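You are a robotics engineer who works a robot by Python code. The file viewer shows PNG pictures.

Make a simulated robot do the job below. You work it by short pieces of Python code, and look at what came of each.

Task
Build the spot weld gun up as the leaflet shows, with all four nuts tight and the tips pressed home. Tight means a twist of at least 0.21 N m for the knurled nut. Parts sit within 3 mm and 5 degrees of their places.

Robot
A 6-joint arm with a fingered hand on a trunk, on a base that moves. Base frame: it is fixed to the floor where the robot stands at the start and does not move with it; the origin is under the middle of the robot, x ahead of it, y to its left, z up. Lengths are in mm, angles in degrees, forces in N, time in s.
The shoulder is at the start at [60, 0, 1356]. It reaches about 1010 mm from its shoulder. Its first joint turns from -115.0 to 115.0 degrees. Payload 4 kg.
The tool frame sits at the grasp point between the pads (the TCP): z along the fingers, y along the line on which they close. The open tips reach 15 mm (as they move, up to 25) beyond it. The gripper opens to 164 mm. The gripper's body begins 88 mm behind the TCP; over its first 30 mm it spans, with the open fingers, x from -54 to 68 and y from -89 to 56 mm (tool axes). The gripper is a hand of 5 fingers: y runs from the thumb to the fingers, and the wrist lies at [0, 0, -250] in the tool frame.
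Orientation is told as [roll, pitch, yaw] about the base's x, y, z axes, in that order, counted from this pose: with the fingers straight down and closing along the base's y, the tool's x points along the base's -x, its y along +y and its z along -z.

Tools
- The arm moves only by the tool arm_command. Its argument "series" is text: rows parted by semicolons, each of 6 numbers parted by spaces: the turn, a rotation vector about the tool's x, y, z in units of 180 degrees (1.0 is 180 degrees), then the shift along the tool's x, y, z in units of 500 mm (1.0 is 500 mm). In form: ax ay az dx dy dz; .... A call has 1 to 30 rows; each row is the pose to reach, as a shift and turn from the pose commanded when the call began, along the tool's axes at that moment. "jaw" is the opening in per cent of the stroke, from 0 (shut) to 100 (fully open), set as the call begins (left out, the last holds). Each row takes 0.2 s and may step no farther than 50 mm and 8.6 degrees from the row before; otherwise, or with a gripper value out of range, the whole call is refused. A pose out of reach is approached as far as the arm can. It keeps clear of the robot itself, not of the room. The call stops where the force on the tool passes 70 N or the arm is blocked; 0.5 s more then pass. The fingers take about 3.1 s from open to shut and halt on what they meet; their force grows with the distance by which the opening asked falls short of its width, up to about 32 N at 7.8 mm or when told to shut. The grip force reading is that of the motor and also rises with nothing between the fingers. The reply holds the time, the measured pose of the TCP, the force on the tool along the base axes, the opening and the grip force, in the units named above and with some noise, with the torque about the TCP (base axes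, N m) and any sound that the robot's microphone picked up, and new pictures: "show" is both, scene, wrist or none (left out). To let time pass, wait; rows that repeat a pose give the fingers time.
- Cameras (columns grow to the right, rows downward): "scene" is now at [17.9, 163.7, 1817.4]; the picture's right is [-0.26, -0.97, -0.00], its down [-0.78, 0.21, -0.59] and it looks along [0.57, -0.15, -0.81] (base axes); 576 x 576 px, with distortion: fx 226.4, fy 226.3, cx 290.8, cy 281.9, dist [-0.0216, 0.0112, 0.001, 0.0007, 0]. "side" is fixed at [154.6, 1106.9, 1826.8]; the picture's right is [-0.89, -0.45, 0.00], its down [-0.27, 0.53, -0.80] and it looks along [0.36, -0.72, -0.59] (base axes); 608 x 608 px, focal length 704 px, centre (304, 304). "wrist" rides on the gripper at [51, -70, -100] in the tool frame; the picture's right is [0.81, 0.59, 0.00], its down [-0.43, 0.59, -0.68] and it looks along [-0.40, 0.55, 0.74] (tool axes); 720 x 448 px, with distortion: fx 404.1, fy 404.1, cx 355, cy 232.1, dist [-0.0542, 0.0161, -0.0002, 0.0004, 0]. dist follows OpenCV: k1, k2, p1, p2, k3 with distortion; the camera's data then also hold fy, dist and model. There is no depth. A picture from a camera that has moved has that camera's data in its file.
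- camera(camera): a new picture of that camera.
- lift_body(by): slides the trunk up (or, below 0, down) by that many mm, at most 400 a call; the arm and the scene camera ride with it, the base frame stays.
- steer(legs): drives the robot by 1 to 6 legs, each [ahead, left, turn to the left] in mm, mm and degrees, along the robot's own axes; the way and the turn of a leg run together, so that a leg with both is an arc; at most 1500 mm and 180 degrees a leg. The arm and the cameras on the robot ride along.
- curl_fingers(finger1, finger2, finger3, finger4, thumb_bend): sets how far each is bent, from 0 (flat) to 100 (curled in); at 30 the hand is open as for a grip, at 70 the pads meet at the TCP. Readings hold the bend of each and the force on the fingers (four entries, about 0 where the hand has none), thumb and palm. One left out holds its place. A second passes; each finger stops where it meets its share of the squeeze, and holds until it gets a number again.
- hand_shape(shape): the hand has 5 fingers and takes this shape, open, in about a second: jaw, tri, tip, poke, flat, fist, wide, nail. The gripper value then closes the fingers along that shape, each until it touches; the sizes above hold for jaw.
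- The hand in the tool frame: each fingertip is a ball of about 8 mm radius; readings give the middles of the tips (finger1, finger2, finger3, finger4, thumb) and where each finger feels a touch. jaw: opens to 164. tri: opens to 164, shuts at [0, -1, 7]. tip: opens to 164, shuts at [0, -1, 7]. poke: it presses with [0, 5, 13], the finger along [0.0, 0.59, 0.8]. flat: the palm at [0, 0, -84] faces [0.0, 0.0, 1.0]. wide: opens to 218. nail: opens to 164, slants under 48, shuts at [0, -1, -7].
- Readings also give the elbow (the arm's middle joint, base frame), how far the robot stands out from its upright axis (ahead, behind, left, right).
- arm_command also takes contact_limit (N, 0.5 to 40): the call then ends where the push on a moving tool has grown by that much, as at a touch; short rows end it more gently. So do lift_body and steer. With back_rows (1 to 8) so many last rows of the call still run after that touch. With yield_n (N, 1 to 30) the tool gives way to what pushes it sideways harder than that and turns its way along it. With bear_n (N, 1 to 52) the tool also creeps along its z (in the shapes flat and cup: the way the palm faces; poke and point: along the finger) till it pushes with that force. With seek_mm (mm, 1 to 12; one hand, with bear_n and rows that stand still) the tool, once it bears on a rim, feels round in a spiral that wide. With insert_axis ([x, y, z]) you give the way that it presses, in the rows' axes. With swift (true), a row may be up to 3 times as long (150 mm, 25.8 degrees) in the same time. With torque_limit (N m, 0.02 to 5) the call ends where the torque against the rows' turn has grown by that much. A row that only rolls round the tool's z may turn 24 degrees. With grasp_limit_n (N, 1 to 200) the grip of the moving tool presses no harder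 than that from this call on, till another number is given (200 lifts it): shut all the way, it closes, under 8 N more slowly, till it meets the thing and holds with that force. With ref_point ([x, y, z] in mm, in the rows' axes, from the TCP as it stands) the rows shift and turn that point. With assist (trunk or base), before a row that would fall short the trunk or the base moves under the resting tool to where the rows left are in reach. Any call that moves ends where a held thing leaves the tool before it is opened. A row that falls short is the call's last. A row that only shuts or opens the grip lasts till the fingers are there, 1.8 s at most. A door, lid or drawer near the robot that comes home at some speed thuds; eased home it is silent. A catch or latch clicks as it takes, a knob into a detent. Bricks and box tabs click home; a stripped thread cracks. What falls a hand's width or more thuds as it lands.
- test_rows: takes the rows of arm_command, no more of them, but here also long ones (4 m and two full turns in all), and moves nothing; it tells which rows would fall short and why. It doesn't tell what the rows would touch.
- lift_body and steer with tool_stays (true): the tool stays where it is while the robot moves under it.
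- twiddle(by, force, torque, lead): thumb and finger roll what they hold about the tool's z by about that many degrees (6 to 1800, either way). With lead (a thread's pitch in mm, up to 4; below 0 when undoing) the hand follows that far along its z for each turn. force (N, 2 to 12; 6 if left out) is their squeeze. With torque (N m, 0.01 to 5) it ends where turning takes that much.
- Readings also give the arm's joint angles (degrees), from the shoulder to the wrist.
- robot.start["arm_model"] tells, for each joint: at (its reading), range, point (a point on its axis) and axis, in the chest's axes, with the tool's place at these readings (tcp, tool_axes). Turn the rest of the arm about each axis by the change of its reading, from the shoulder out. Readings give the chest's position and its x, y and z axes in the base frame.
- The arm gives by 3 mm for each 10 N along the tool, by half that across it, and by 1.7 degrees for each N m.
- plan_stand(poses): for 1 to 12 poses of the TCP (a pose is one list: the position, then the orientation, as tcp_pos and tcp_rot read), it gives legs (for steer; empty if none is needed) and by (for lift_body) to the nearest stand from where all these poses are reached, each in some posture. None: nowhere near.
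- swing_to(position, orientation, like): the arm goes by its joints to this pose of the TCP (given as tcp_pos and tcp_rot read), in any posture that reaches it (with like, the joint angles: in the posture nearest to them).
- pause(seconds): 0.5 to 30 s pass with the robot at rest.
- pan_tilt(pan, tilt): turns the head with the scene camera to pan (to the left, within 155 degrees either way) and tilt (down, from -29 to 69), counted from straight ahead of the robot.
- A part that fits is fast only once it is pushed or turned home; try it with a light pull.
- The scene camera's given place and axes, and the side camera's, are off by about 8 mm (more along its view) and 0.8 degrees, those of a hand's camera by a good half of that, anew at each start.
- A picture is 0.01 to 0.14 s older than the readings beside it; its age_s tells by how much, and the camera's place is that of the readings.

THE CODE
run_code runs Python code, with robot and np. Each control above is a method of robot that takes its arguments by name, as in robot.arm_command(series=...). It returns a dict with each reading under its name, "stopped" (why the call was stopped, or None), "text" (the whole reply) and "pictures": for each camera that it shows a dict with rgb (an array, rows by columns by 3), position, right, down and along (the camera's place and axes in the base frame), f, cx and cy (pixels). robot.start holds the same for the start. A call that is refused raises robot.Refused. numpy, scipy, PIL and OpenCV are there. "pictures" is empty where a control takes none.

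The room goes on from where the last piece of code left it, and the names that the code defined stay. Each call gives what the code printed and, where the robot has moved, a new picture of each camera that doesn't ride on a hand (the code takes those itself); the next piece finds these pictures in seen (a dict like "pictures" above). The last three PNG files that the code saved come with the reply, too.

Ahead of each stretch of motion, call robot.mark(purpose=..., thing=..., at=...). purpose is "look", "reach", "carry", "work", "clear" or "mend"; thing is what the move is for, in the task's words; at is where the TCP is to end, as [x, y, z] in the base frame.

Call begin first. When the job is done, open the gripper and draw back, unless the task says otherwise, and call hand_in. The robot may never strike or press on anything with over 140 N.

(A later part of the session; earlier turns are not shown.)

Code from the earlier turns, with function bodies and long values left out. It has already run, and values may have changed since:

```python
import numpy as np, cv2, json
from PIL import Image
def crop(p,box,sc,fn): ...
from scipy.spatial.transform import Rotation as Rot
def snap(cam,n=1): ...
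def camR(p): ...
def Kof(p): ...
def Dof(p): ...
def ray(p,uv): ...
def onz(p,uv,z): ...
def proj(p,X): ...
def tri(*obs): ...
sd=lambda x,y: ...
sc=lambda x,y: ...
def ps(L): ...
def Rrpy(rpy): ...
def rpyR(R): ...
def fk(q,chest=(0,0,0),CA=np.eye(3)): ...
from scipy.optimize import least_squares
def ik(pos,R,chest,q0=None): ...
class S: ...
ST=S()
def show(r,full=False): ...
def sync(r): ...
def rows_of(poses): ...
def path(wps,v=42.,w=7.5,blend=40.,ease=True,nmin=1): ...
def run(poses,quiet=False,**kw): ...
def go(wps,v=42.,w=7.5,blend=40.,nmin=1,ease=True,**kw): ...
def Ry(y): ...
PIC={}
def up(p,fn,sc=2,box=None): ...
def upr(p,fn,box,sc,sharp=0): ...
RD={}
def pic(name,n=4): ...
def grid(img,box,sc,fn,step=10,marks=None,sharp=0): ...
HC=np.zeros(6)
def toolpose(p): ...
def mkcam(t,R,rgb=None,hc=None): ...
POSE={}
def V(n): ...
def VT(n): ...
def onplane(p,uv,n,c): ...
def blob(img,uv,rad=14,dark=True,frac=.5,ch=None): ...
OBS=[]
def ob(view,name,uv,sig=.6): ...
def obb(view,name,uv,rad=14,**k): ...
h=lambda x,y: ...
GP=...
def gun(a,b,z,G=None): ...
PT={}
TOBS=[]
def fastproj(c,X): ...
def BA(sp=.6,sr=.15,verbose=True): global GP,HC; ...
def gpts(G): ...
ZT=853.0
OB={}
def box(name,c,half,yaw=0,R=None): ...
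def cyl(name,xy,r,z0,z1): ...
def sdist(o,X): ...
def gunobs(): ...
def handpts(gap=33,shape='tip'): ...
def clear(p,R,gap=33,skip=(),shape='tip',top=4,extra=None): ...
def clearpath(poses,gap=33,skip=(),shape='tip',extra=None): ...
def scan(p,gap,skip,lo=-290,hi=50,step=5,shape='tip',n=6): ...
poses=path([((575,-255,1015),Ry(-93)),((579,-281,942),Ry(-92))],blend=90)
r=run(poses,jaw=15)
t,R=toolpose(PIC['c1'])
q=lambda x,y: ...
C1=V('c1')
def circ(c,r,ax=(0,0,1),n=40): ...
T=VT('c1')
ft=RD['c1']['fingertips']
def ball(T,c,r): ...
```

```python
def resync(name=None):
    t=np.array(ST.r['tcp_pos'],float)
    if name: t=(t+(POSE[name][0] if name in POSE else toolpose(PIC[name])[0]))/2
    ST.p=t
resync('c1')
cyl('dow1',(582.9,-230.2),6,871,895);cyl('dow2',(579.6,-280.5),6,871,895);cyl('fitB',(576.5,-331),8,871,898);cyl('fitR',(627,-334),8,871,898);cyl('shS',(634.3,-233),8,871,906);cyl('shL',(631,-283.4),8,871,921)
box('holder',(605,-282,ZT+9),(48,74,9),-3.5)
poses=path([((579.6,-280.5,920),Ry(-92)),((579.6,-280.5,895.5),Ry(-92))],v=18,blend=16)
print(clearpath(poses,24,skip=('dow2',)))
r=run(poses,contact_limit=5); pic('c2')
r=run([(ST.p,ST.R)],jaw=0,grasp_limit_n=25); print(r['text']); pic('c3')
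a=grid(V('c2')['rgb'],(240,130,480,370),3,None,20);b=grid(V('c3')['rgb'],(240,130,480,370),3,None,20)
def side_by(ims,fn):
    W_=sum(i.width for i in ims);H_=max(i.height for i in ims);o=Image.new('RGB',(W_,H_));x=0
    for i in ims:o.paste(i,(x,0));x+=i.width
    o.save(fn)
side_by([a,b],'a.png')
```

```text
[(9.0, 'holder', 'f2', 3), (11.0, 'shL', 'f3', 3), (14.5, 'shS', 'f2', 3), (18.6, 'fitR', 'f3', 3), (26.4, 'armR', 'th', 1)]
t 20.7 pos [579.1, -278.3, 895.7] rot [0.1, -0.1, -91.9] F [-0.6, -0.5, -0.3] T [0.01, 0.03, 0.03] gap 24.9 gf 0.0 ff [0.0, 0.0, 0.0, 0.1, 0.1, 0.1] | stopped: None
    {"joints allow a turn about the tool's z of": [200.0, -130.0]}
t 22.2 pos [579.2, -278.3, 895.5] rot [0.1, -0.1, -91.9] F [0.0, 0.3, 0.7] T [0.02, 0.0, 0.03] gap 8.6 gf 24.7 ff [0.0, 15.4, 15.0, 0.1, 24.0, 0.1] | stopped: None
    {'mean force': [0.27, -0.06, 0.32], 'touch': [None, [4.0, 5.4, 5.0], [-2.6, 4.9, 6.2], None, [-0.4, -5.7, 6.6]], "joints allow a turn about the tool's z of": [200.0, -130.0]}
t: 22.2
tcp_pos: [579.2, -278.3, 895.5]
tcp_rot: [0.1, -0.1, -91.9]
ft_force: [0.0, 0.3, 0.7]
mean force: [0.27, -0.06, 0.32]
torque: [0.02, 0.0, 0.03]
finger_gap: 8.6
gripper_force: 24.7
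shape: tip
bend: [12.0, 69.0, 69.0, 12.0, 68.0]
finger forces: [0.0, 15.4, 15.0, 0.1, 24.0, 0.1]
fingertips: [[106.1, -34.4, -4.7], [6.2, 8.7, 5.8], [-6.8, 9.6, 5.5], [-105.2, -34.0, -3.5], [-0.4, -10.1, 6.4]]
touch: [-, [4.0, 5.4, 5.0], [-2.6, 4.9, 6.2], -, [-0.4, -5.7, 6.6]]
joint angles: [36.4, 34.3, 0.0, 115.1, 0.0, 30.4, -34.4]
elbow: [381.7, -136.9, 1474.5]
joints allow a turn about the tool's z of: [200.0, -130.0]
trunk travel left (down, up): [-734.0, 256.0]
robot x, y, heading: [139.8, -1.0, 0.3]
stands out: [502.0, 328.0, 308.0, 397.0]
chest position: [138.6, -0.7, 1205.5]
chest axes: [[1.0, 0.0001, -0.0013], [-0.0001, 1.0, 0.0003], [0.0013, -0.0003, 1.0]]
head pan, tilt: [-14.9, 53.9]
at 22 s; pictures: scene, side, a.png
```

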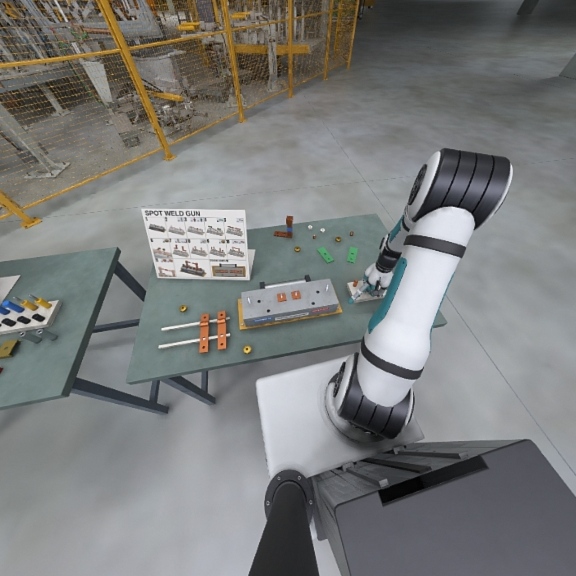

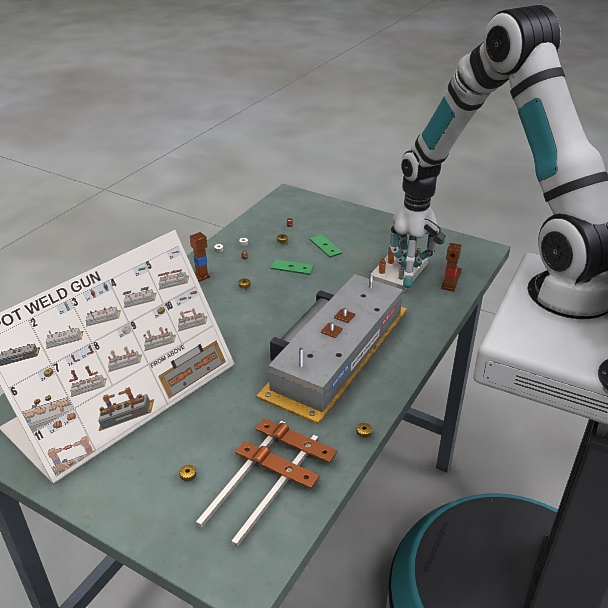

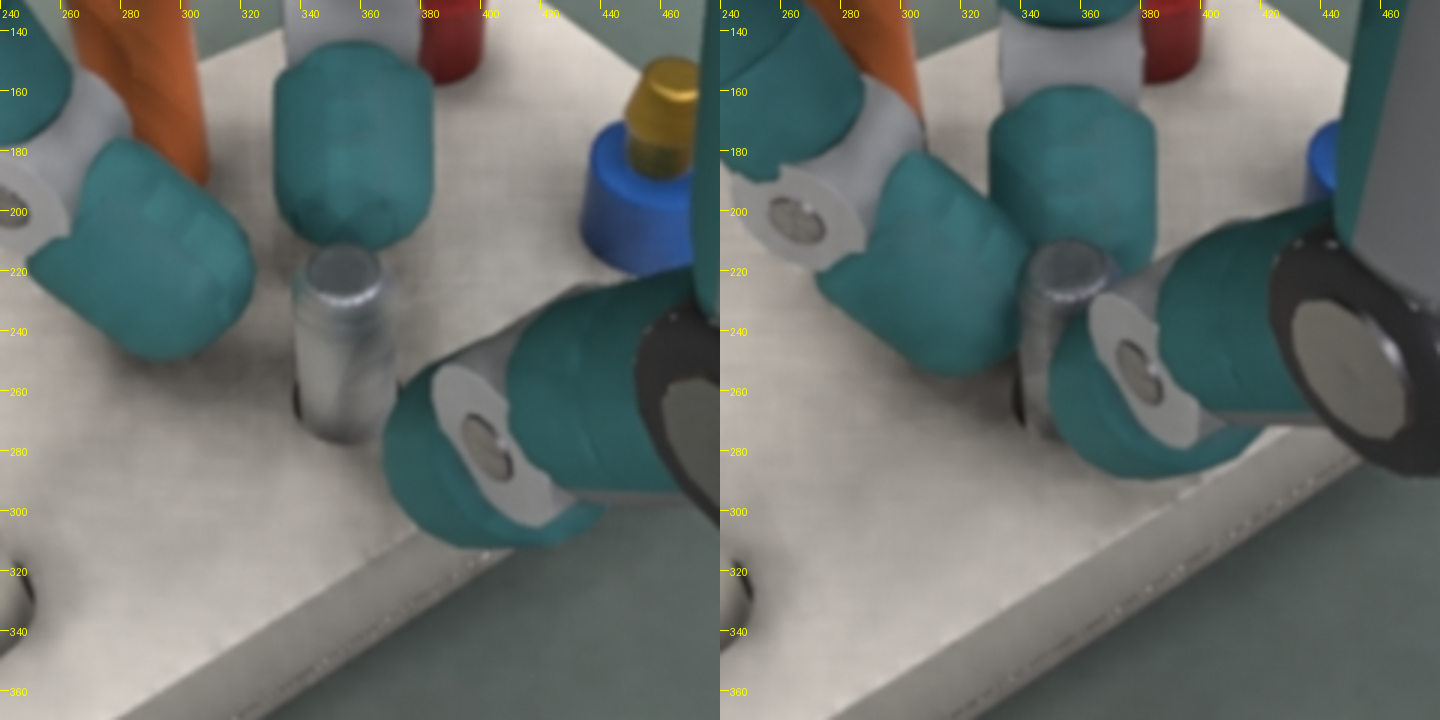

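```python
ob('c1','dow2top',h(717,605)); ob('c2','dow2top',(240+344/3,130+270/3))
resync('c3'); del OB['dow2']
hR=gun(-115,0,0); print(hR)
robot.mark(purpose='carry',thing='dowel pin',at=[hR[0],hR[1],hR[2]+22])
p0=ST.p.copy()
held=np.array([[0,0,z,6] for z in (5,15,25,35)],float)
poses=path([(p0+[0,0,30],ST.R)],v=15,ease=False); 
sp=(ST.p,ST.R); ST.p=poses[-1][0]
poses+=path([(p0+[0,10,125],Ry(-94)),(hR+[0,-15,100],Ry(-100)),(hR+[0,0,55],Ry(-100))],blend=60); ST.p,ST.R=sp
print(len(poses),clearpath(poses,10,extra=held))
r=run(poses); r=robot.pause(seconds=.5); ST.r=r; show(r); pic('c4'); print(r['fingertips'],toolpose(PIC['c4'])[0])
C=V('c4'); grid(C['rgb'],(160,130,520,430),4,'a.png',20,[proj(C,circ(hR,6.3)),proj(C,circ(gun(-85,-47,0),6.3))])
p=snap('side',4); crop(p,(320,220,420,330),9,'c.png')
```

```text
[609.26 -54.86 922.91]
11 [(-12.8, 'holder', 'held', 0), (5.2, 'table', 'held', 0), (5.7, 'studR', 'held', 9), (10.7, 'shL', 'f3', 0), (13.4, 'gun', 'held', 10)]
t 25.6 pos [607.2, -54.5, 976.9] rot [0.1, 0.2, -99.8] F [-1.1, -0.5, -0.2] T [0.02, 0.0, 0.0] gap 8.7 gf 24.6 ff [0.0, 16.3, 12.5, 0.0, 23.9, 0.0] | stopped: None
    {'touch': [None, [4.4, 5.4, 5.9], [-3.0, 4.0, 6.1], None, [0.7, -5.1, 5.6]], "joints allow a turn about the tool's z of": [170.0, -170.0]}
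t 26.1 pos [607.2, -54.5, 976.9] rot [-0.1, 0.3, -99.9] F [-0.4, -0.4, -1.0] T [0.03, 0.01, 0.01] gap 8.5 gf 25.3 ff [0.0, 16.2, 11.6, 0.0, 23.6, 0.1] | stopped: None
    {'mean force': [-0.19, 0.21, -0.39], 'touch': [None, [4.3, 4.8, 6.3], [-3.5, 3.9, 5.9], None, [1.1, -5.8, 6.1]]}
[[100.4, -33.7, 0.2], [7.1, 9.4, 6.4], [-6.4, 8.7, 6.1], [-89.6, -28.9, 5.0], [-0.4, -10.1, 6.4]] [608.19 -53.24 974.91]
at 26 s; pictures: scene, side, a.png, c.png
```

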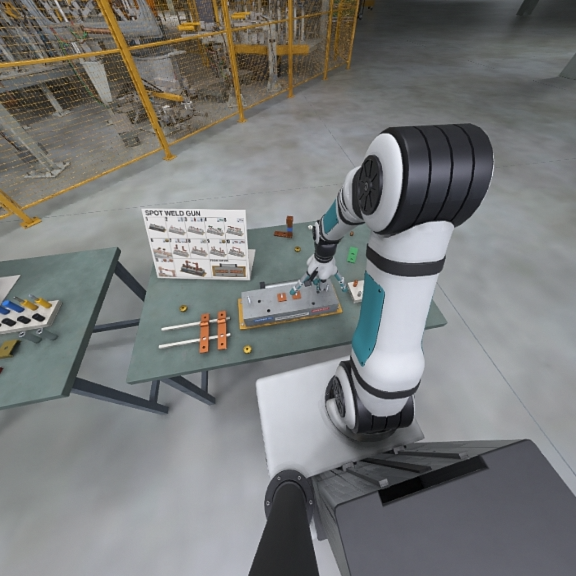

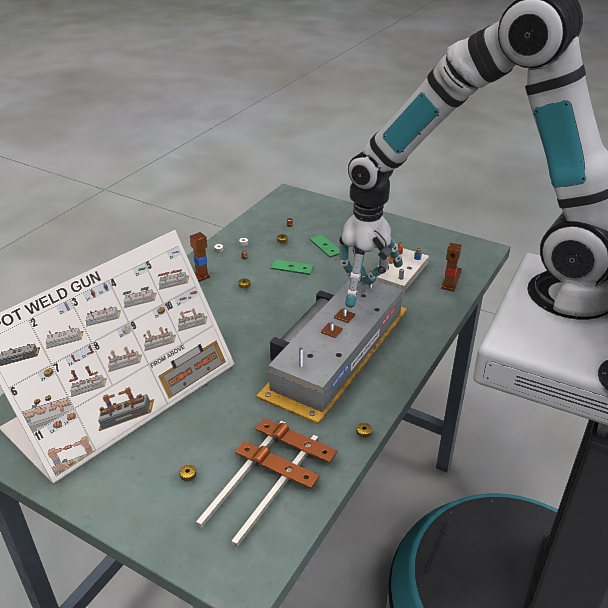

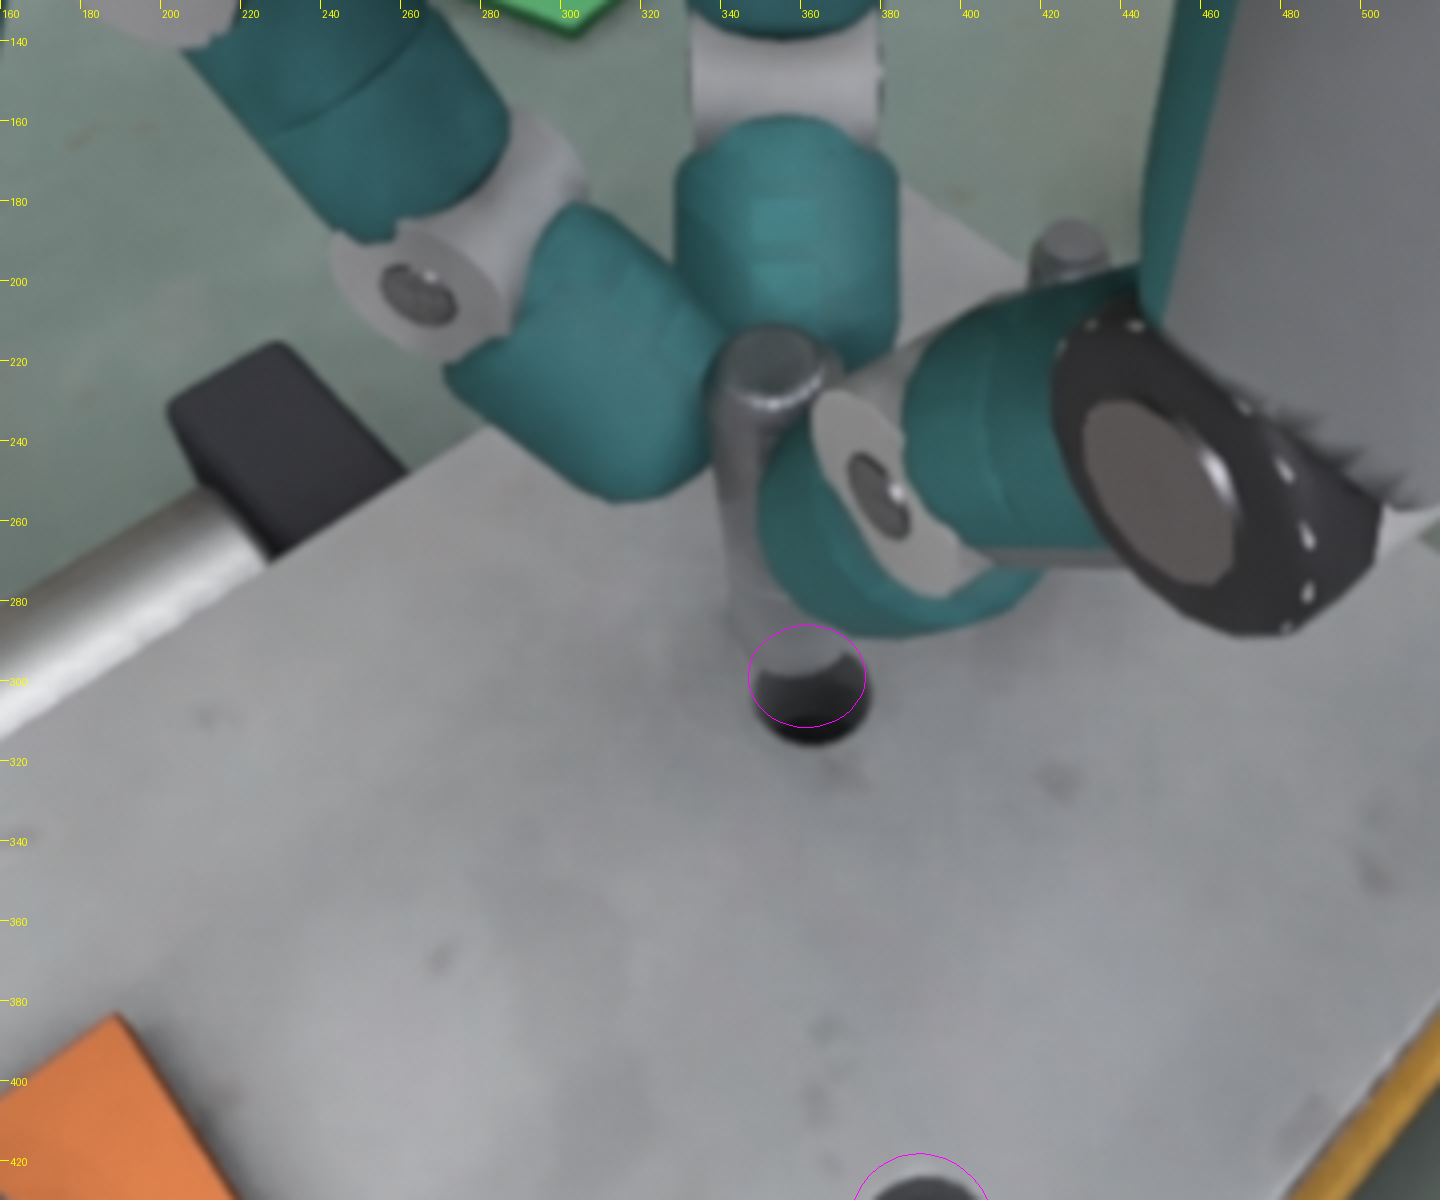

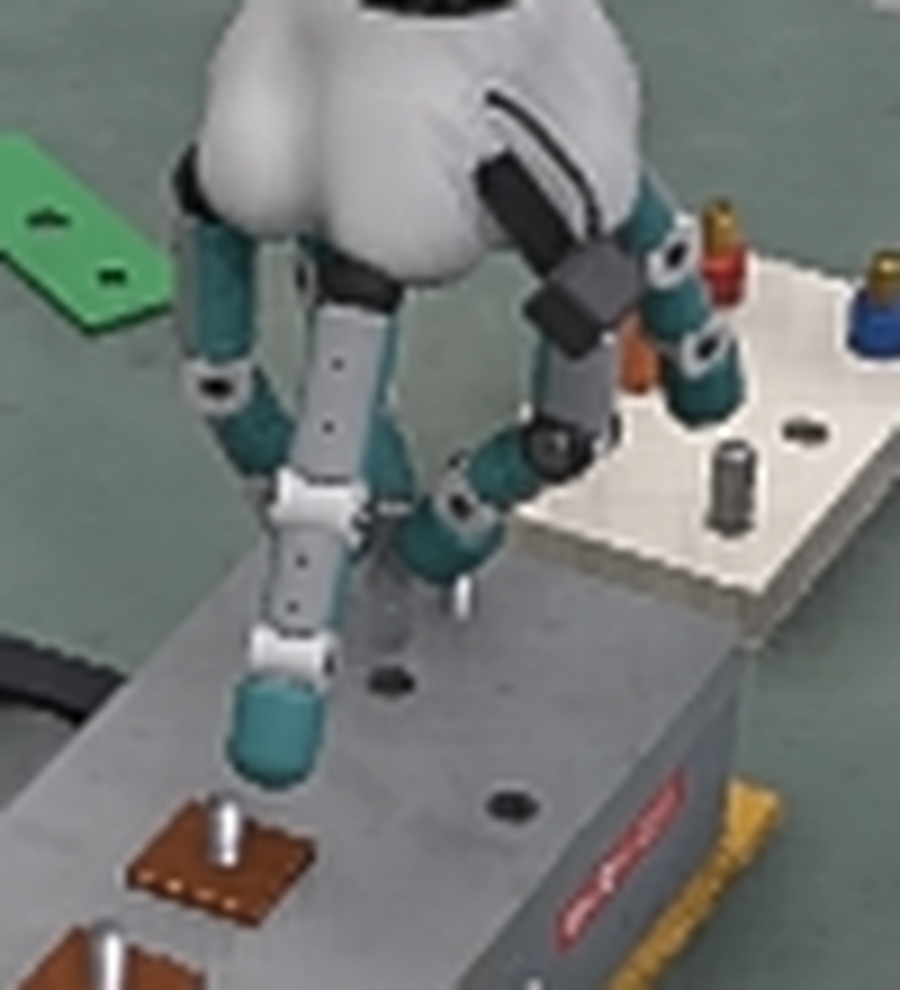

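```python
for i in range(3):
    p=robot.camera(camera='wrist')['pictures']['wrist']; t,R=toolpose(p); print(t,rpyR(R),p['age_s'])
for n in PIC:
    if n in RD:
        t,R=toolpose(PIC[n]); print(n,t-np.array(RD[n]['tcp_pos']),rpyR(R)-np.array(RD[n]['tcp_rot']))
print(ST.r['joint angles'],ST.r['chest position'],ST.r['chest axes'])
C=V('c4'); 
im=C['rgb'][200:330,310:410].astype(float); im=np.clip((im-60)*2.6,0,255).astype(np.uint8); full=C['rgb'].copy(); full[200:330,310:410]=im
T=VT('c4')
grid(full,(310,200,410,330),9,'a.png',10,[proj(T,circ((0,0,0),4)),proj(T,circ((0,0,40),4)),proj(T,circ((0,0,38),6))])
grid(C['rgb'],(0,0,720,448),2,'b.png',50,[proj(C,PT[k]) for k in ('padRBL','padRBR','padRFR','padRFL','studiR','studR','holeRed','holeR')])
```

```text
[608.19 -53.24 974.91] [ -0.03   0.28 -99.82] 0.098
[608.19 -53.24 974.91] [ -0.03   0.28 -99.82] 0.098
[608.19 -53.24 974.91] [ -0.03   0.28 -99.82] 0.098
a3 [-0.01 -0.   -0.47] [-0.02 -0.07 -0.03]
b1 [0.46 0.29 0.18] [0.01 0.02 0.25]
b2 [ 0.76 -0.2   0.42] [-0.18  0.18  0.09]
w0 [ 0.1  -0.28 -0.09] [ 0.13  0.03 -0.04]
c1 [-0.42 -0.5   0.86] [-0.17  0.08 -0.05]
c2 [-0.65 -1.82 -0.18] [-0.16 -0.02 -0.02]
c3 [-0.76 -1.82 -0.19] [-0.17 -0.01 -0.03]
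c4 [ 0.99  1.26 -1.99] [ 0.07 -0.02  0.08]
[7.8, 17.3, 0.0, 126.4, 0.4, 36.2, 1.7] [139.7, 0.9, 1204.0] [[1.0, 0.0001, -0.0011], [-0.0001, 1.0, -0.0006], [0.0011, 0.0006, 1.0]]
at 26 s; pictures: a.png, b.png
```

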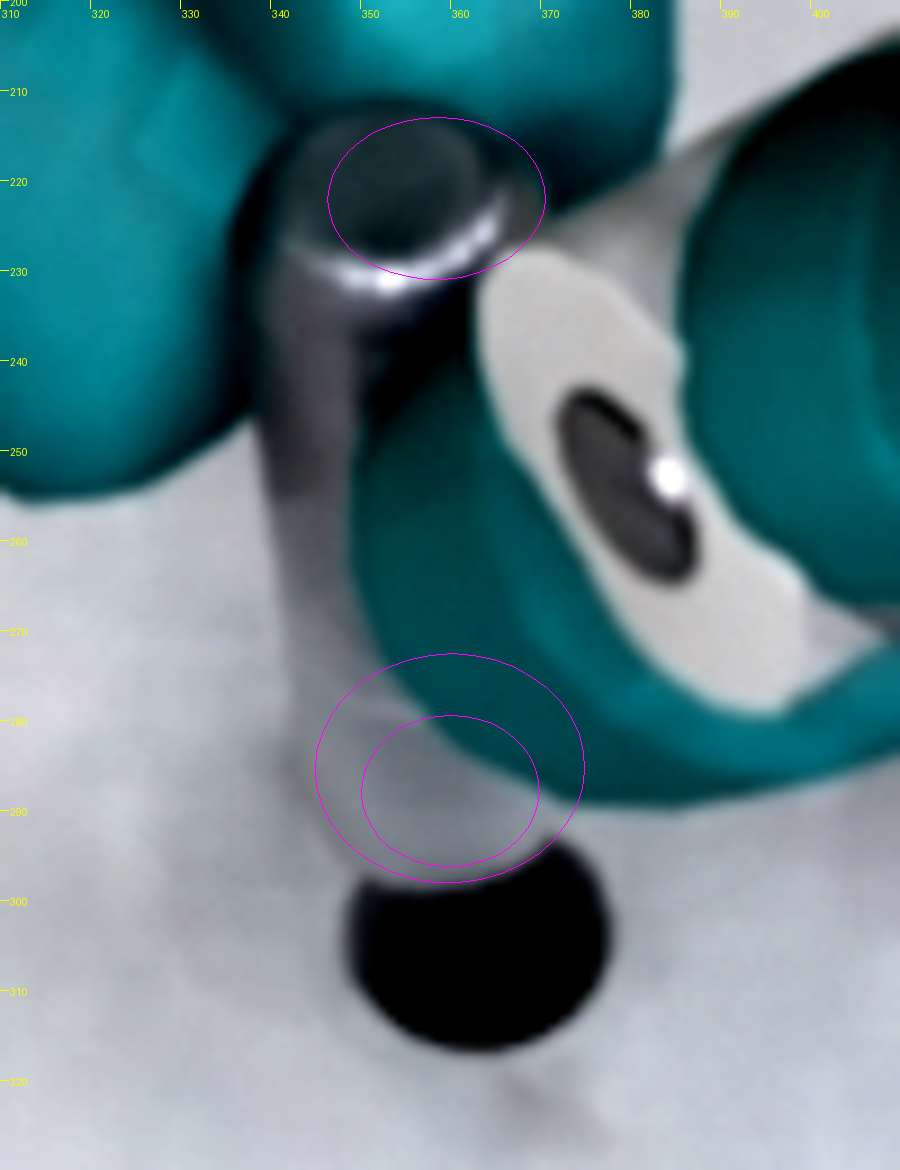

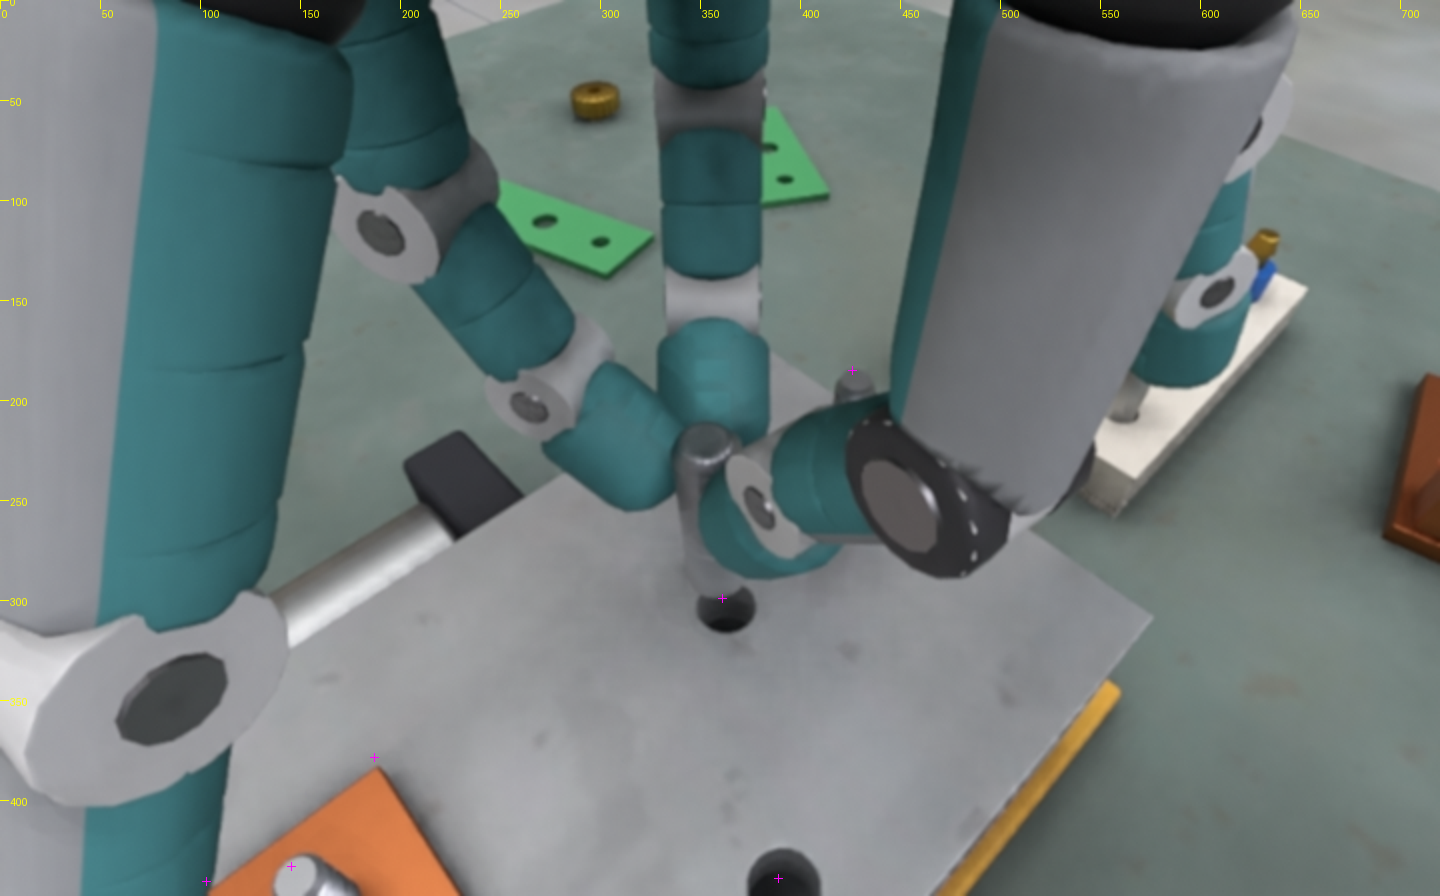

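```python
_tp=toolpose
def basepose(n):
    t,R=_tp(PIC[n])
    if n in RD:
        R2=Rrpy(RD[n]['tcp_rot']); t=(t+np.array(RD[n]['tcp_pos']))/2; R=Rot.from_rotvec(Rot.from_matrix(R2@R.T).as_rotvec()/2).as_matrix()@R
    return t,R
def V(n):
    t,R=POSE.get(n) or basepose(n); return mkcam(t,R,np.ascontiguousarray(PIC[n]['rgb'][::-1,::-1]))
def BA(sp=.7,sr=.12,verbose=True):
    global HC,GP
    views=sorted({o[0] for o in OBS}); gk=list(GP); gn=set(gpts(GP))
    cnt={}
    for o in OBS: cnt[o[1]]=cnt.get(o[1],0)+1
    free=[n for n in cnt if n not in gn and cnt[n]>1]
    base={v:basepose(v) for v in views}
    X0=[PT[n] if n in PT else tri(*[(V(o[0]),o[2]) for o in OBS if o[1]==n])[0] for n in free]
    x0=np.r_[HC,[GP[k] for k in gk],np.zeros(6*len(views)),np.ravel(X0)]
    byv={v:[o for o in OBS if o[0]==v and (o[1] in gn or o[1] in free)] for v in views}
    def un(x):
        G=dict(zip(gk,x[6:6+len(gk)]));i=6+len(gk);dv=x[i:i+6*len(views)].reshape(-1,6);D=gpts(G);D.update(zip(free,x[i+6*len(views):].reshape(-1,3)))
        RR=Rot.from_rotvec(np.radians(dv[:,3:])).as_matrix()
        PS={v:(base[v][0]+d[:3],Rr@base[v][1]) for v,d,Rr in zip(views,dv,RR)}
        return G,dv,D,PS
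    def f(x,det=False):
        G,dv,D,PS=un(x);res=[];det_={}
        for v in views:
            if not byv[v]: continue
            c=mkcam(*PS[v],hc=x[:6]);e=fastproj(c,np.array([D[o[1]] for o in byv[v]]))-np.array([o[2] for o in byv[v]])
            res.append((e/np.array([o[3] for o in byv[v]])[:,None]).ravel())
            for o,ee in zip(byv[v],e): det_[(v,o[1])]=ee
        c=mkcam(np.zeros(3),np.eye(3),hc=x[:6])
        for X,uv,sg in TOBS: res.append((fastproj(c,X)[0]-uv)/sg)
        res+=[(dv[:,:3]/sp).ravel(),(dv[:,3:]/sr).ravel(),x[:2]/4,[(x[2]-HZ[0])/HZ[1]],x[3:6]/.5,(x[6:6+len(gk)]-x0[6:6+len(gk)])/30]
        return det_ if det else np.concatenate(res)
    s=least_squares(f,x0,loss='soft_l1',f_scale=2,x_scale='jac',max_nfev=25)
    G,dv,D,PS=un(s.x);HC=s.x[:6].copy();GP=G;PT.update(D);POSE.update(PS)
    sd_=np.sqrt(np.diag(np.linalg.inv(s.jac.T@s.jac)))
    print('cost',round(s.cost,1),'n',len(s.fun)-len(x0),'HC',HC,'+-',sd_[:6]); print({k:round(float(v),2) for k,v in G.items()},sd_[6:10])
    if verbose:
        for v,d in zip(views,dv): print(' ',v,d)
        print({n:D[n].round(1).tolist() for n in free})
    print('large:',{k:e.round(1).tolist() for k,e in f(s.x,True).items() if np.abs(e).max()>1.5})
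HZ=[0,4]
ob('c4','holeR',(363.1,303.4),.4)
for n,uv in dict(studR=(855,381),studiR=(295,880),padRBR=(377,767),topFR=(1153,618),plFR=(1120,688),nutD=(595,93)).items(): ob('c4',n,h(*uv),.8)
for n,uv in dict(g1big=(545,220),g1small=(600,241),g2small=(785,179)).items(): obb('c4',n,h(*uv),8)
BA()
t,R=POSE['c4']; print(t,rpyR(R),'hole in tool',R.T@(PT['holeR']-t))
T=VT('c4'); print('top',onz(T,(353.2,220),0),'bottom',[onz(T,(358,286),z) for z in (36,38,40)])
```

```text
c4 g1big [272.43 110.47] [ 6.  12.9] [-0.07  0.47]
c4 g1small [300.33 121.1 ] [4.9 8.9] [0.33 0.6 ]
c4 g2small [392.61  89.85] [4.  8.2] [0.11 0.35]
cost 27.7 n 104 HC [ 1.06 -2.71  0.14 -0.18  0.23  0.46] +- [1.42 1.02 3.96 0.13 0.11 0.13]
{'x': 615.73, 'y': 60.38, 'z': 922.98, 'yaw': -3.39, 'hole': 114.71, 'fit': 84.55, 'fitb': 47.07, 'stud': 149.76, 'studz': 43.94, 'si': 27.91, 'siz': 22.25, 'L': 179.22, 'W': 59.81, 'bL': 192.61, 'bW': 50.16, 'bz': -62.93, 'pL': 204.41, 'pW': 69.46, 'pz': -66.9, 'pad': 15.57, 'padz': 4.62, 'boff': -4.92, 'padb': 16.82, 'poff': 0.45} [0.95 1.31 4.01 0.12]
  a1 [ 0.05  0.07 -0.08  0.02 -0.    0.03]
  b1 [-0.19  0.01 -0.3   0.04  0.   -0.01]
  b2 [-0.63 -0.27  0.24  0.02  0.07 -0.05]
  c1 [ 0.1   1.01 -0.14  0.03 -0.01 -0.02]
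  c2 [-0.38 -0.53 -0.    0.   -0.   -0.  ]
  c4 [ 1.18 -0.07 -0.05 -0.02 -0.05 -0.01]
  w0 [ 0.08 -0.06  0.34  0.01 -0.08  0.04]
{'s1a': [633.6, 329.7, 866.4], 's2a': [637.6, 394.7, 866.2], 'g1big': [850.5, -176.0, 855.2], 'bush2': [1015.7, -220.4, 860.1], 'g1small': [799.4, -171.0, 868.7], 'nutD': [1022.4, -343.3, 810.4], 'armRs': [483.8, -337.8, 857.4], 'armRcorner': [501.8, -353.8, 857.5], 'dow1top': [583.8, -228.7, 894.1], 'holderBL': [655.2, -207.6, 870.7], 'shStop': [633.7, -231.4, 906.4], 'dow2top': [579.6, -278.2, 896.5]}
large: {('b1', 'padLBL'): [-0.1, -2.0], ('b1', 'padLFR'): [-0.0, 2.0], ('b2', 'padLFR'): [-1.7, -0.9]}
[608.88 -53.94 975.86] [ -0.01   0.28 -99.87] hole in tool [-0.43  0.12 52.87]
top [1.49 2.13 0.  ] bottom [array([ 2.21, -0.5 , 36.  ]), array([ 1.49,  0.56, 38.  ]), array([ 0.76,  1.63, 40.  ])]
at 26 s; pictures: none, as the robot has not moved
```

```python
def rel(dw=(0,0,0),dt=(0,0,0)): return ST.p+np.array(dw,float)+ST.R@np.array(dt,float)
ST.p=POSE['c4'][0].copy()
p1=rel((0,0,-11),(-1.5,-.9,0)); p2=p1.copy(); p2[2]=940
r=go([(p1,ST.R),(p2,ST.R)],v=5,blend=4,contact_limit=8); pic('c5')
grid(V('c5')['rgb'],(240,130,480,370),4,'a.png',20)
```

```text
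t 28.3 pos [608.1, -55.4, 952.1] rot [-0.1, 0.3, -99.9] F [0.4, -0.2, -0.3] T [-0.02, -0.04, 0.0] gap 8.8 gf 25.3 ff [0.1, 17.0, 12.7, 0.1, 24.9, 0.0] | stopped: stopped in row 8: the force on the tool changed by as much as was asked; the commanded pose now lies on the row's line, as far along as the tool got
    {'touch': [None, [5.3, 4.8, 6.5], [-3.4, 3.9, 6.1], None, [0.6, -5.9, 5.5]], "joints allow a turn about the tool's z of": [170.0, -170.0], 'stopped in row 8': "the force on the tool changed by as much as was asked; the commanded pose now lies on the row's line, as far along as the tool got"}
at 28 s; pictures: scene, side, a.png
```

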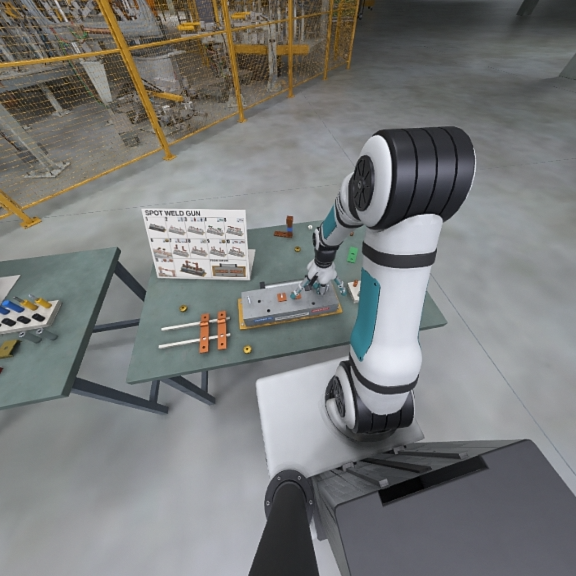

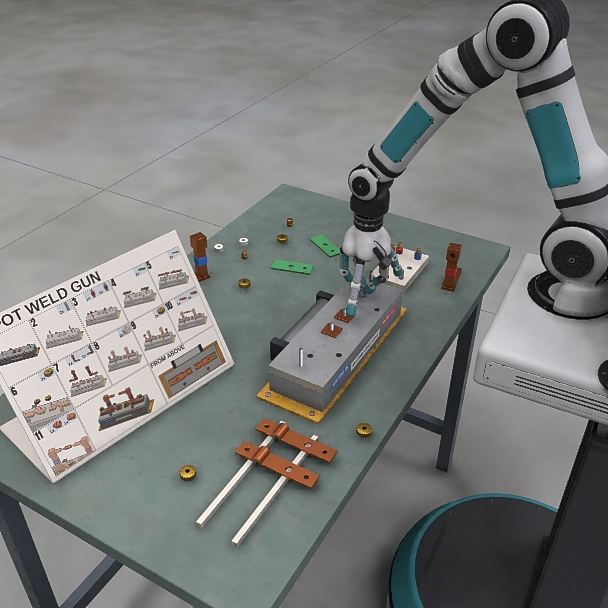

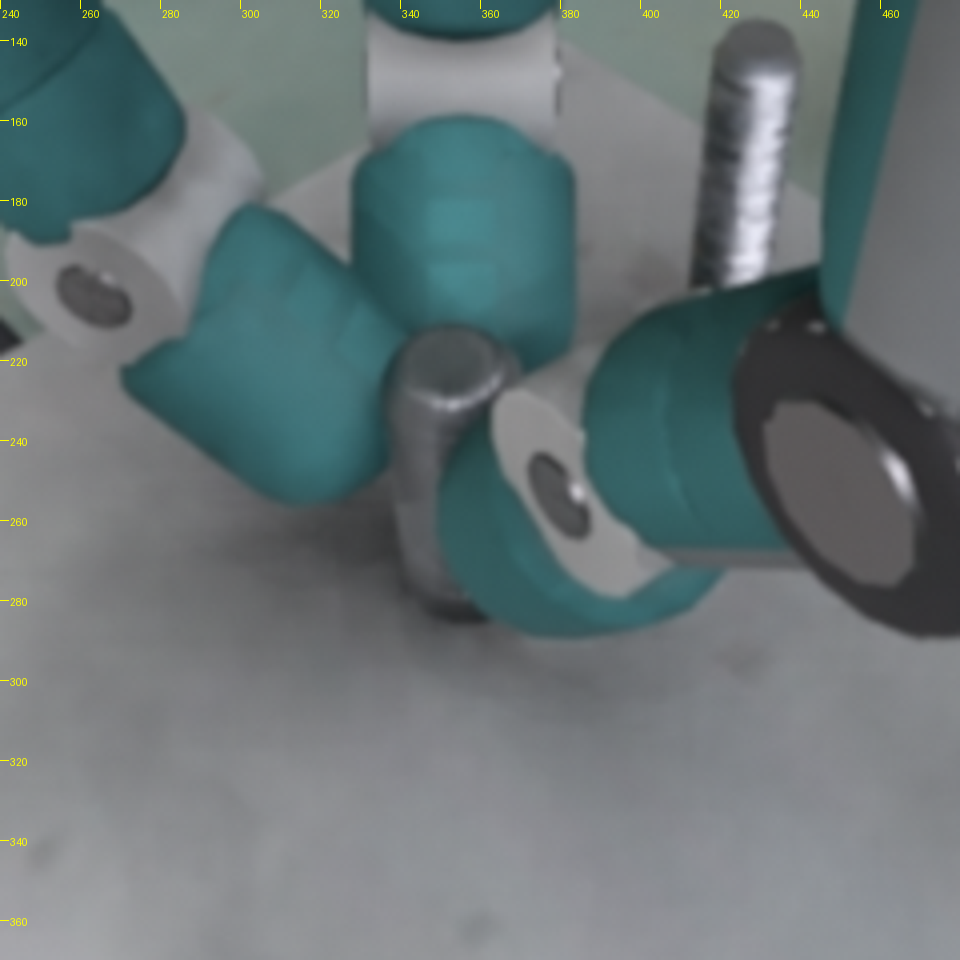

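```python
robot.mark(purpose='work',thing='dowel pin',at=[608,-55,944])
r=run([(ST.p,ST.R)]*7,bear_n=16); print(r['text']); pic('c6')
grid(V('c6')['rgb'],(240,130,480,370),4,'a.png',20)
```

```text
t 30.2 pos [608.8, -56.0, 946.4] rot [0.3, 0.1, -99.8] F [-1.5, -2.7, 13.6] T [0.03, -0.01, 0.01] gap 9.3 gf 24.5 ff [0.0, 18.5, 13.5, 0.0, 28.5, 0.0] | stopped: None
    {'mean force': [-0.46, -1.08, 11.1], 'touch': [None, [4.3, 4.8, 5.2], [-2.5, 3.9, 4.2], None, [1.2, -6.4, 5.2]], "joints allow a turn about the tool's z of": [170.0, -170.0], 'heard': 'snap'}
t: 30.2
tcp_pos: [608.8, -56.0, 946.4]
tcp_rot: [0.3, 0.1, -99.8]
ft_force: [-1.5, -2.7, 13.6]
mean force: [-0.46, -1.08, 11.1]
torque: [0.03, -0.01, 0.01]
finger_gap: 9.3
gripper_force: 24.5
shape: tip
bend: [17.0, 69.0, 70.0, 27.0, 67.0]
finger forces: [0.0, 18.5, 13.5, 0.0, 28.5, 0.0]
fingertips: [[100.4, -33.7, 0.2], [7.1, 9.4, 6.4], [-5.3, 8.3, 4.2], [-89.6, -28.9, 5.0], [0.2, -10.2, 5.2]]
touch: [-, [4.3, 4.8, 5.2], [-2.5, 3.9, 4.2], -, [1.2, -6.4, 5.2]]
joint angles: [8.1, 21.4, 0.0, 126.6, 0.5, 31.7, 1.4]
elbow: [360.8, -23.4, 1518.5]
joints allow a turn about the tool's z of: [170.0, -170.0]
trunk travel left (down, up): [-733.0, 257.0]
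robot x, y, heading: [139.8, -1.0, 0.3]
stands out: [527.0, 328.0, 308.0, 308.0]
chest position: [138.3, 0.9, 1205.4]
chest axes: [[1.0, 0.0001, -0.0002], [-0.0001, 1.0, -0.0005], [0.0002, 0.0005, 1.0]]
head pan, tilt: [-14.9, 53.9]
heard: snap
at 30 s; pictures: scene, side, a.png
```

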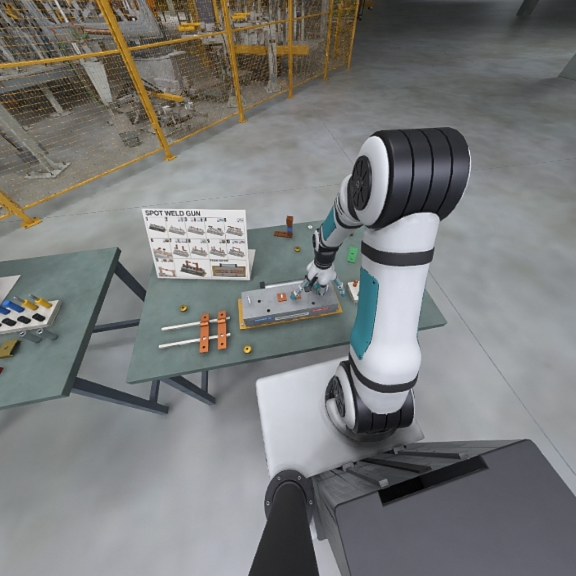

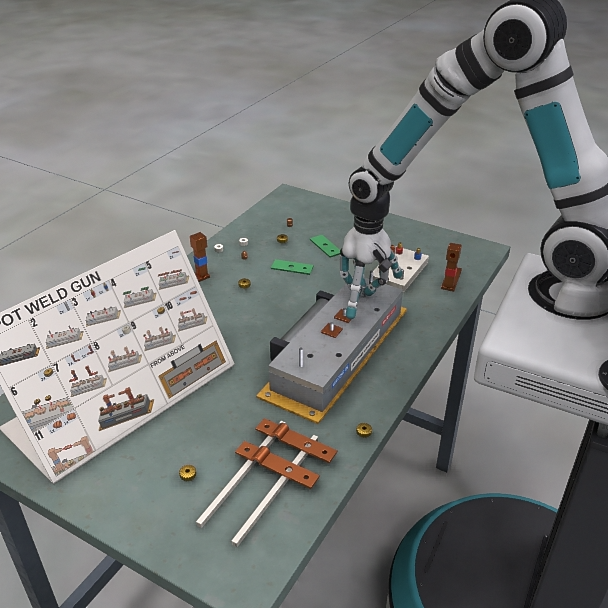

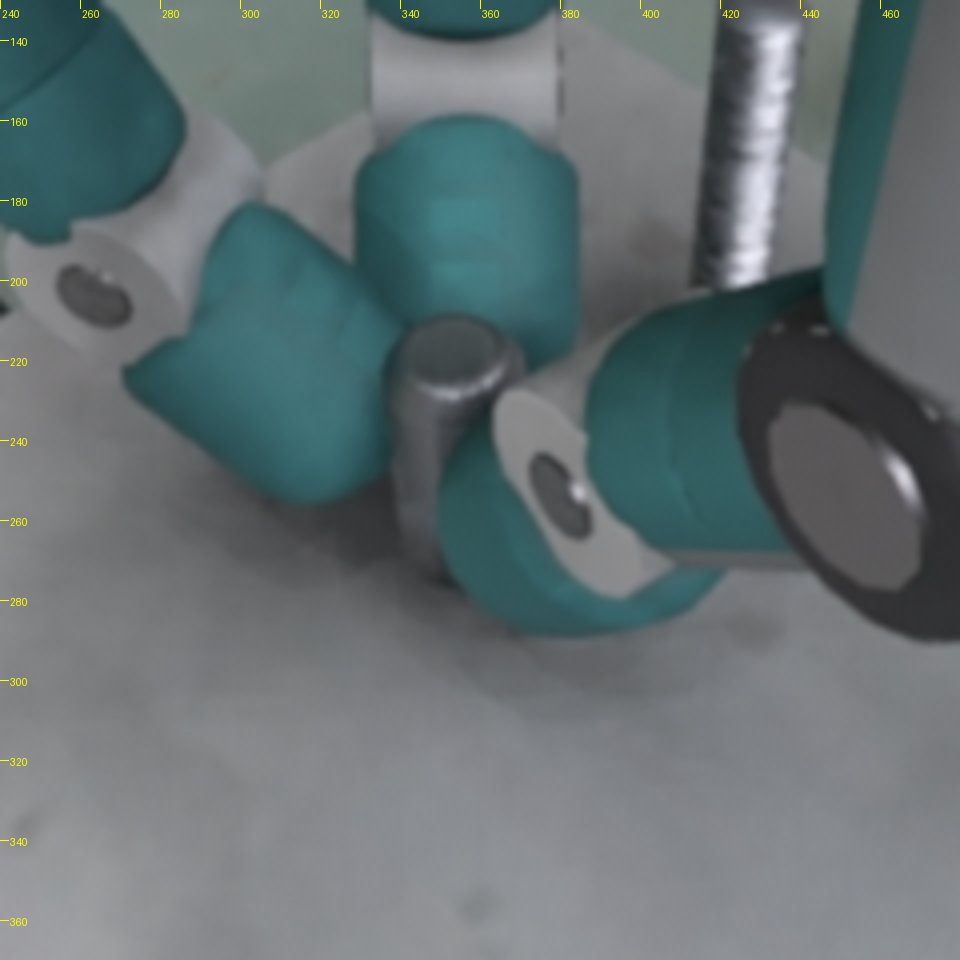

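```python
def pulltest(d=6.5,axis=(0,0,1)):
    a=np.array(axis,float); p=ST.p.copy()
    r=run([(p+a*d*.5,ST.R),(p+a*d,ST.R),(p+a*d,ST.R),(p+a*d,ST.R)]); return r
r=pulltest()
```

```text
t 31.5 pos [606.5, -57.2, 947.7] rot [0.0, 0.2, -99.9] F [-0.5, -1.4, 0.5] T [-0.02, -0.01, 0.02] gap 9.3 gf 25.2 ff [0.0, 17.1, 12.0, 0.0, 25.2, 0.0] | stopped: None
    {'mean force': [-0.33, -2.04, 0.36], 'touch': [None, [5.4, 5.5, 6.0], [-3.1, 4.0, 6.4], None, [0.7, -5.4, 5.1]], "joints allow a turn about the tool's z of": [170.0, -170.0]}
at 32 s; pictures: scene, side
```

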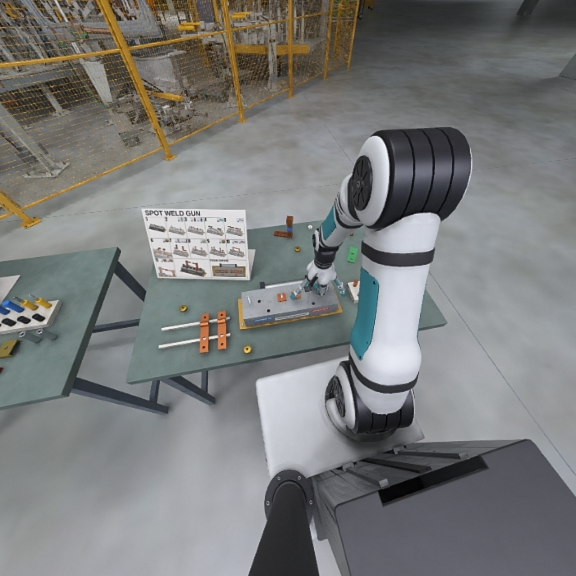

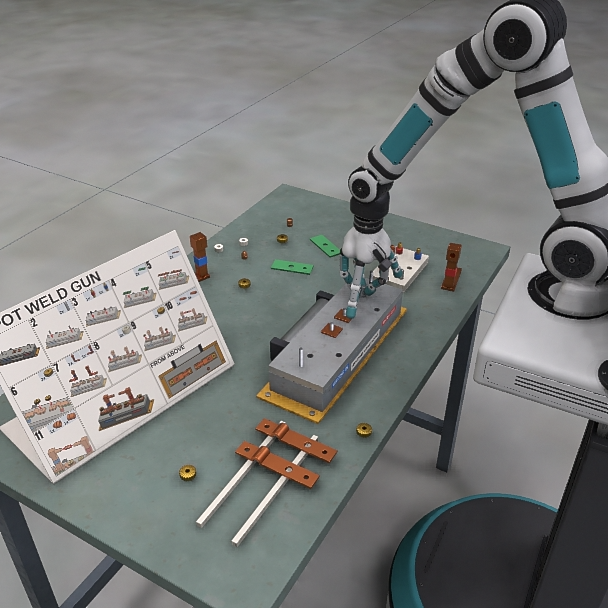

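```python
p=rel((0,0,2)); r=run([(p,ST.R)]*3)
if r['mean force'][2]<-2:
    cyl('dowR',gun(-115,0,0),6,GP['z'],GP['z']+25)
    robot.mark(purpose='clear',thing='dowel pin',at=[608,-55,1000])
    r=run([(ST.p,ST.R)],jaw=15); ST.p=np.array([608.3,-55.5,r['tcp_pos'][2]])
    d1=np.array([583.3,-229.3,895.5])
    cyl('dow1',d1,6,871,895)
    scan(d1,24,('dow1','holder'))
    poses=path([(rel((0,0,70)),Ry(-98)),(d1+[0,10,125],Ry(-30)),(d1+[0,0,45],Ry(-22))],blend=70)
    print(len(poses),clearpath(poses,24,skip=('dowR',)))
```

```text
t 32.6 pos [608.4, -55.4, 948.3] rot [0.2, 0.3, -99.9] F [3.0, -0.6, -4.8] T [-0.02, -0.03, 0.0] gap 8.9 gf 25.0 ff [0.0, 17.1, 11.0, 0.0, 21.9, 0.0] | stopped: None
    {'mean force': [2.72, -0.77, -5.45], 'touch': [None, [5.4, 5.0, 5.6], [-3.0, 4.3, 6.0], None, [1.6, -5.9, 5.6]], "joints allow a turn about the tool's z of": [170.0, -170.0]}
t 35.0 pos [608.4, -55.6, 948.2] rot [0.1, 0.3, -99.9] F [0.0, -0.2, -1.2] T [0.05, 0.04, 0.01] gap 26.7 gf 0.0 ff [0.0, 0.0, 0.0, 0.0, 0.0, 0.0] | stopped: None
    {'mean force': [0.8, -0.02, -0.24], "joints allow a turn about the tool's z of": [170.0, -170.0]}
    -215 [(25.0, 'gun', 'f4'), (26.7, 'shS', 'th')]
    -15 [(16.1, 'shL', 'f4'), (17.1, 'shS', 'f3')]
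    25 [(9.2, 'armR', 'f1'), (10.5, 'shL', 'th')]
    -160 [(8.5, 'shS', 'f2'), (9.4, 'shL', 'f2')]
    50 [(6.7, 'shL', 'th'), (12.3, 'shS', 'th')]
    -80 [(3.7, 'shS', 'f3'), (4.8, 'fitB', 'f4')]
14 [(11.8, 'studR', 'f3', 0), (13.9, 'gun', 'th', 0), (28.2, 'studiL', 'f1', 0), (28.6, 'studiR', 'f1', 0), (30.2, 'armR', 'f1', 13)]
at 35 s; pictures: scene, side
```

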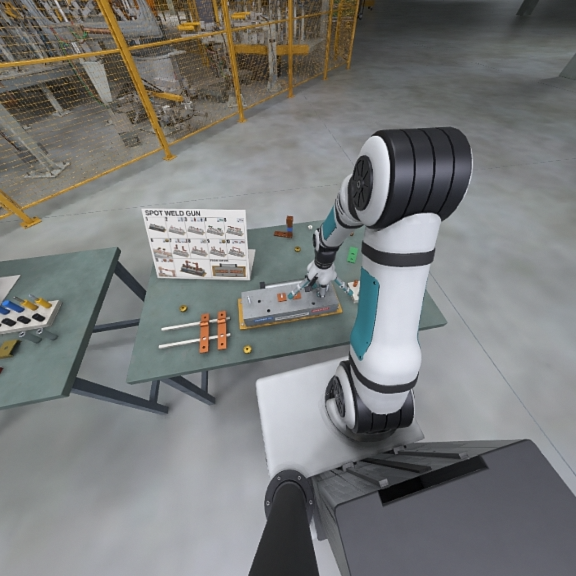

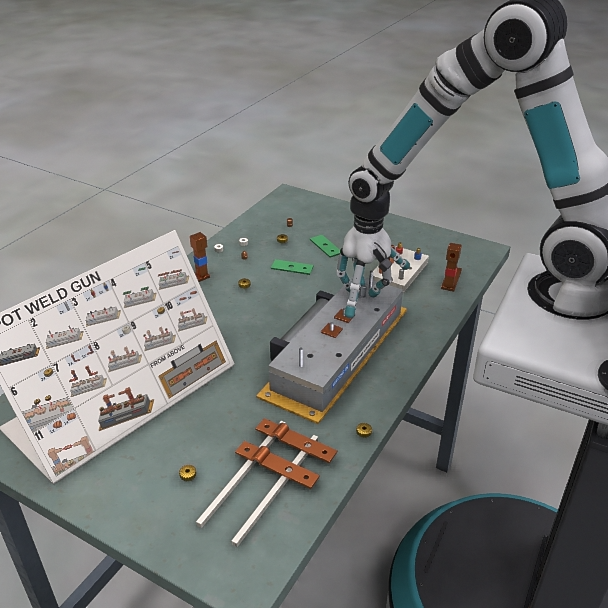

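```python
pic('c7')
robot.mark(purpose='reach',thing='second dowel pin',at=d1.tolist())
poses=path([(rel((0,0,70)),Ry(-98)),(d1+[0,10,125],Ry(-26)),(d1+[0,0,42],Ry(-16))],blend=70)
print(len(poses),clearpath(poses,24,skip=('dowR',)))
r=run(poses); pic('d1'); print(r['fingertips'],basepose('d1')[0])
C=V('d1'); grid(C['rgb'],(0,0,720,448),2,'a.png',50,[proj(C,PT[k]) for k in ('dow1top','shStop','holderBL','topFR','topBR','boltFR','boltBR','studR','plFR','plBR')])
```

```text
14 [(11.8, 'studR', 'f3', 0), (14.2, 'gun', 'th', 0), (19.8, 'armR', 'f1', 13), (28.3, 'studiL', 'f1', 0), (28.8, 'studiR', 'f1', 0)]
t 38.8 pos [580.8, -228.4, 939.5] rot [0.1, 0.2, -16.3] F [-0.2, -0.1, -0.3] T [0.01, 0.0, 0.0] gap 26.7 gf 0.1 ff [0.0, 0.0, 0.0, 0.0, 0.0, 0.0] | stopped: None
    {"joints allow a turn about the tool's z of": [270.0, -60.0]}
[[113.2, -36.4, -11.1], [12.9, 17.1, 7.0], [-12.0, 16.6, 5.9], [-112.1, -36.3, -10.1], [0.3, -19.9, 5.7]] [ 580.54 -227.15  939.44]
at 39 s; pictures: scene, side, a.png
```

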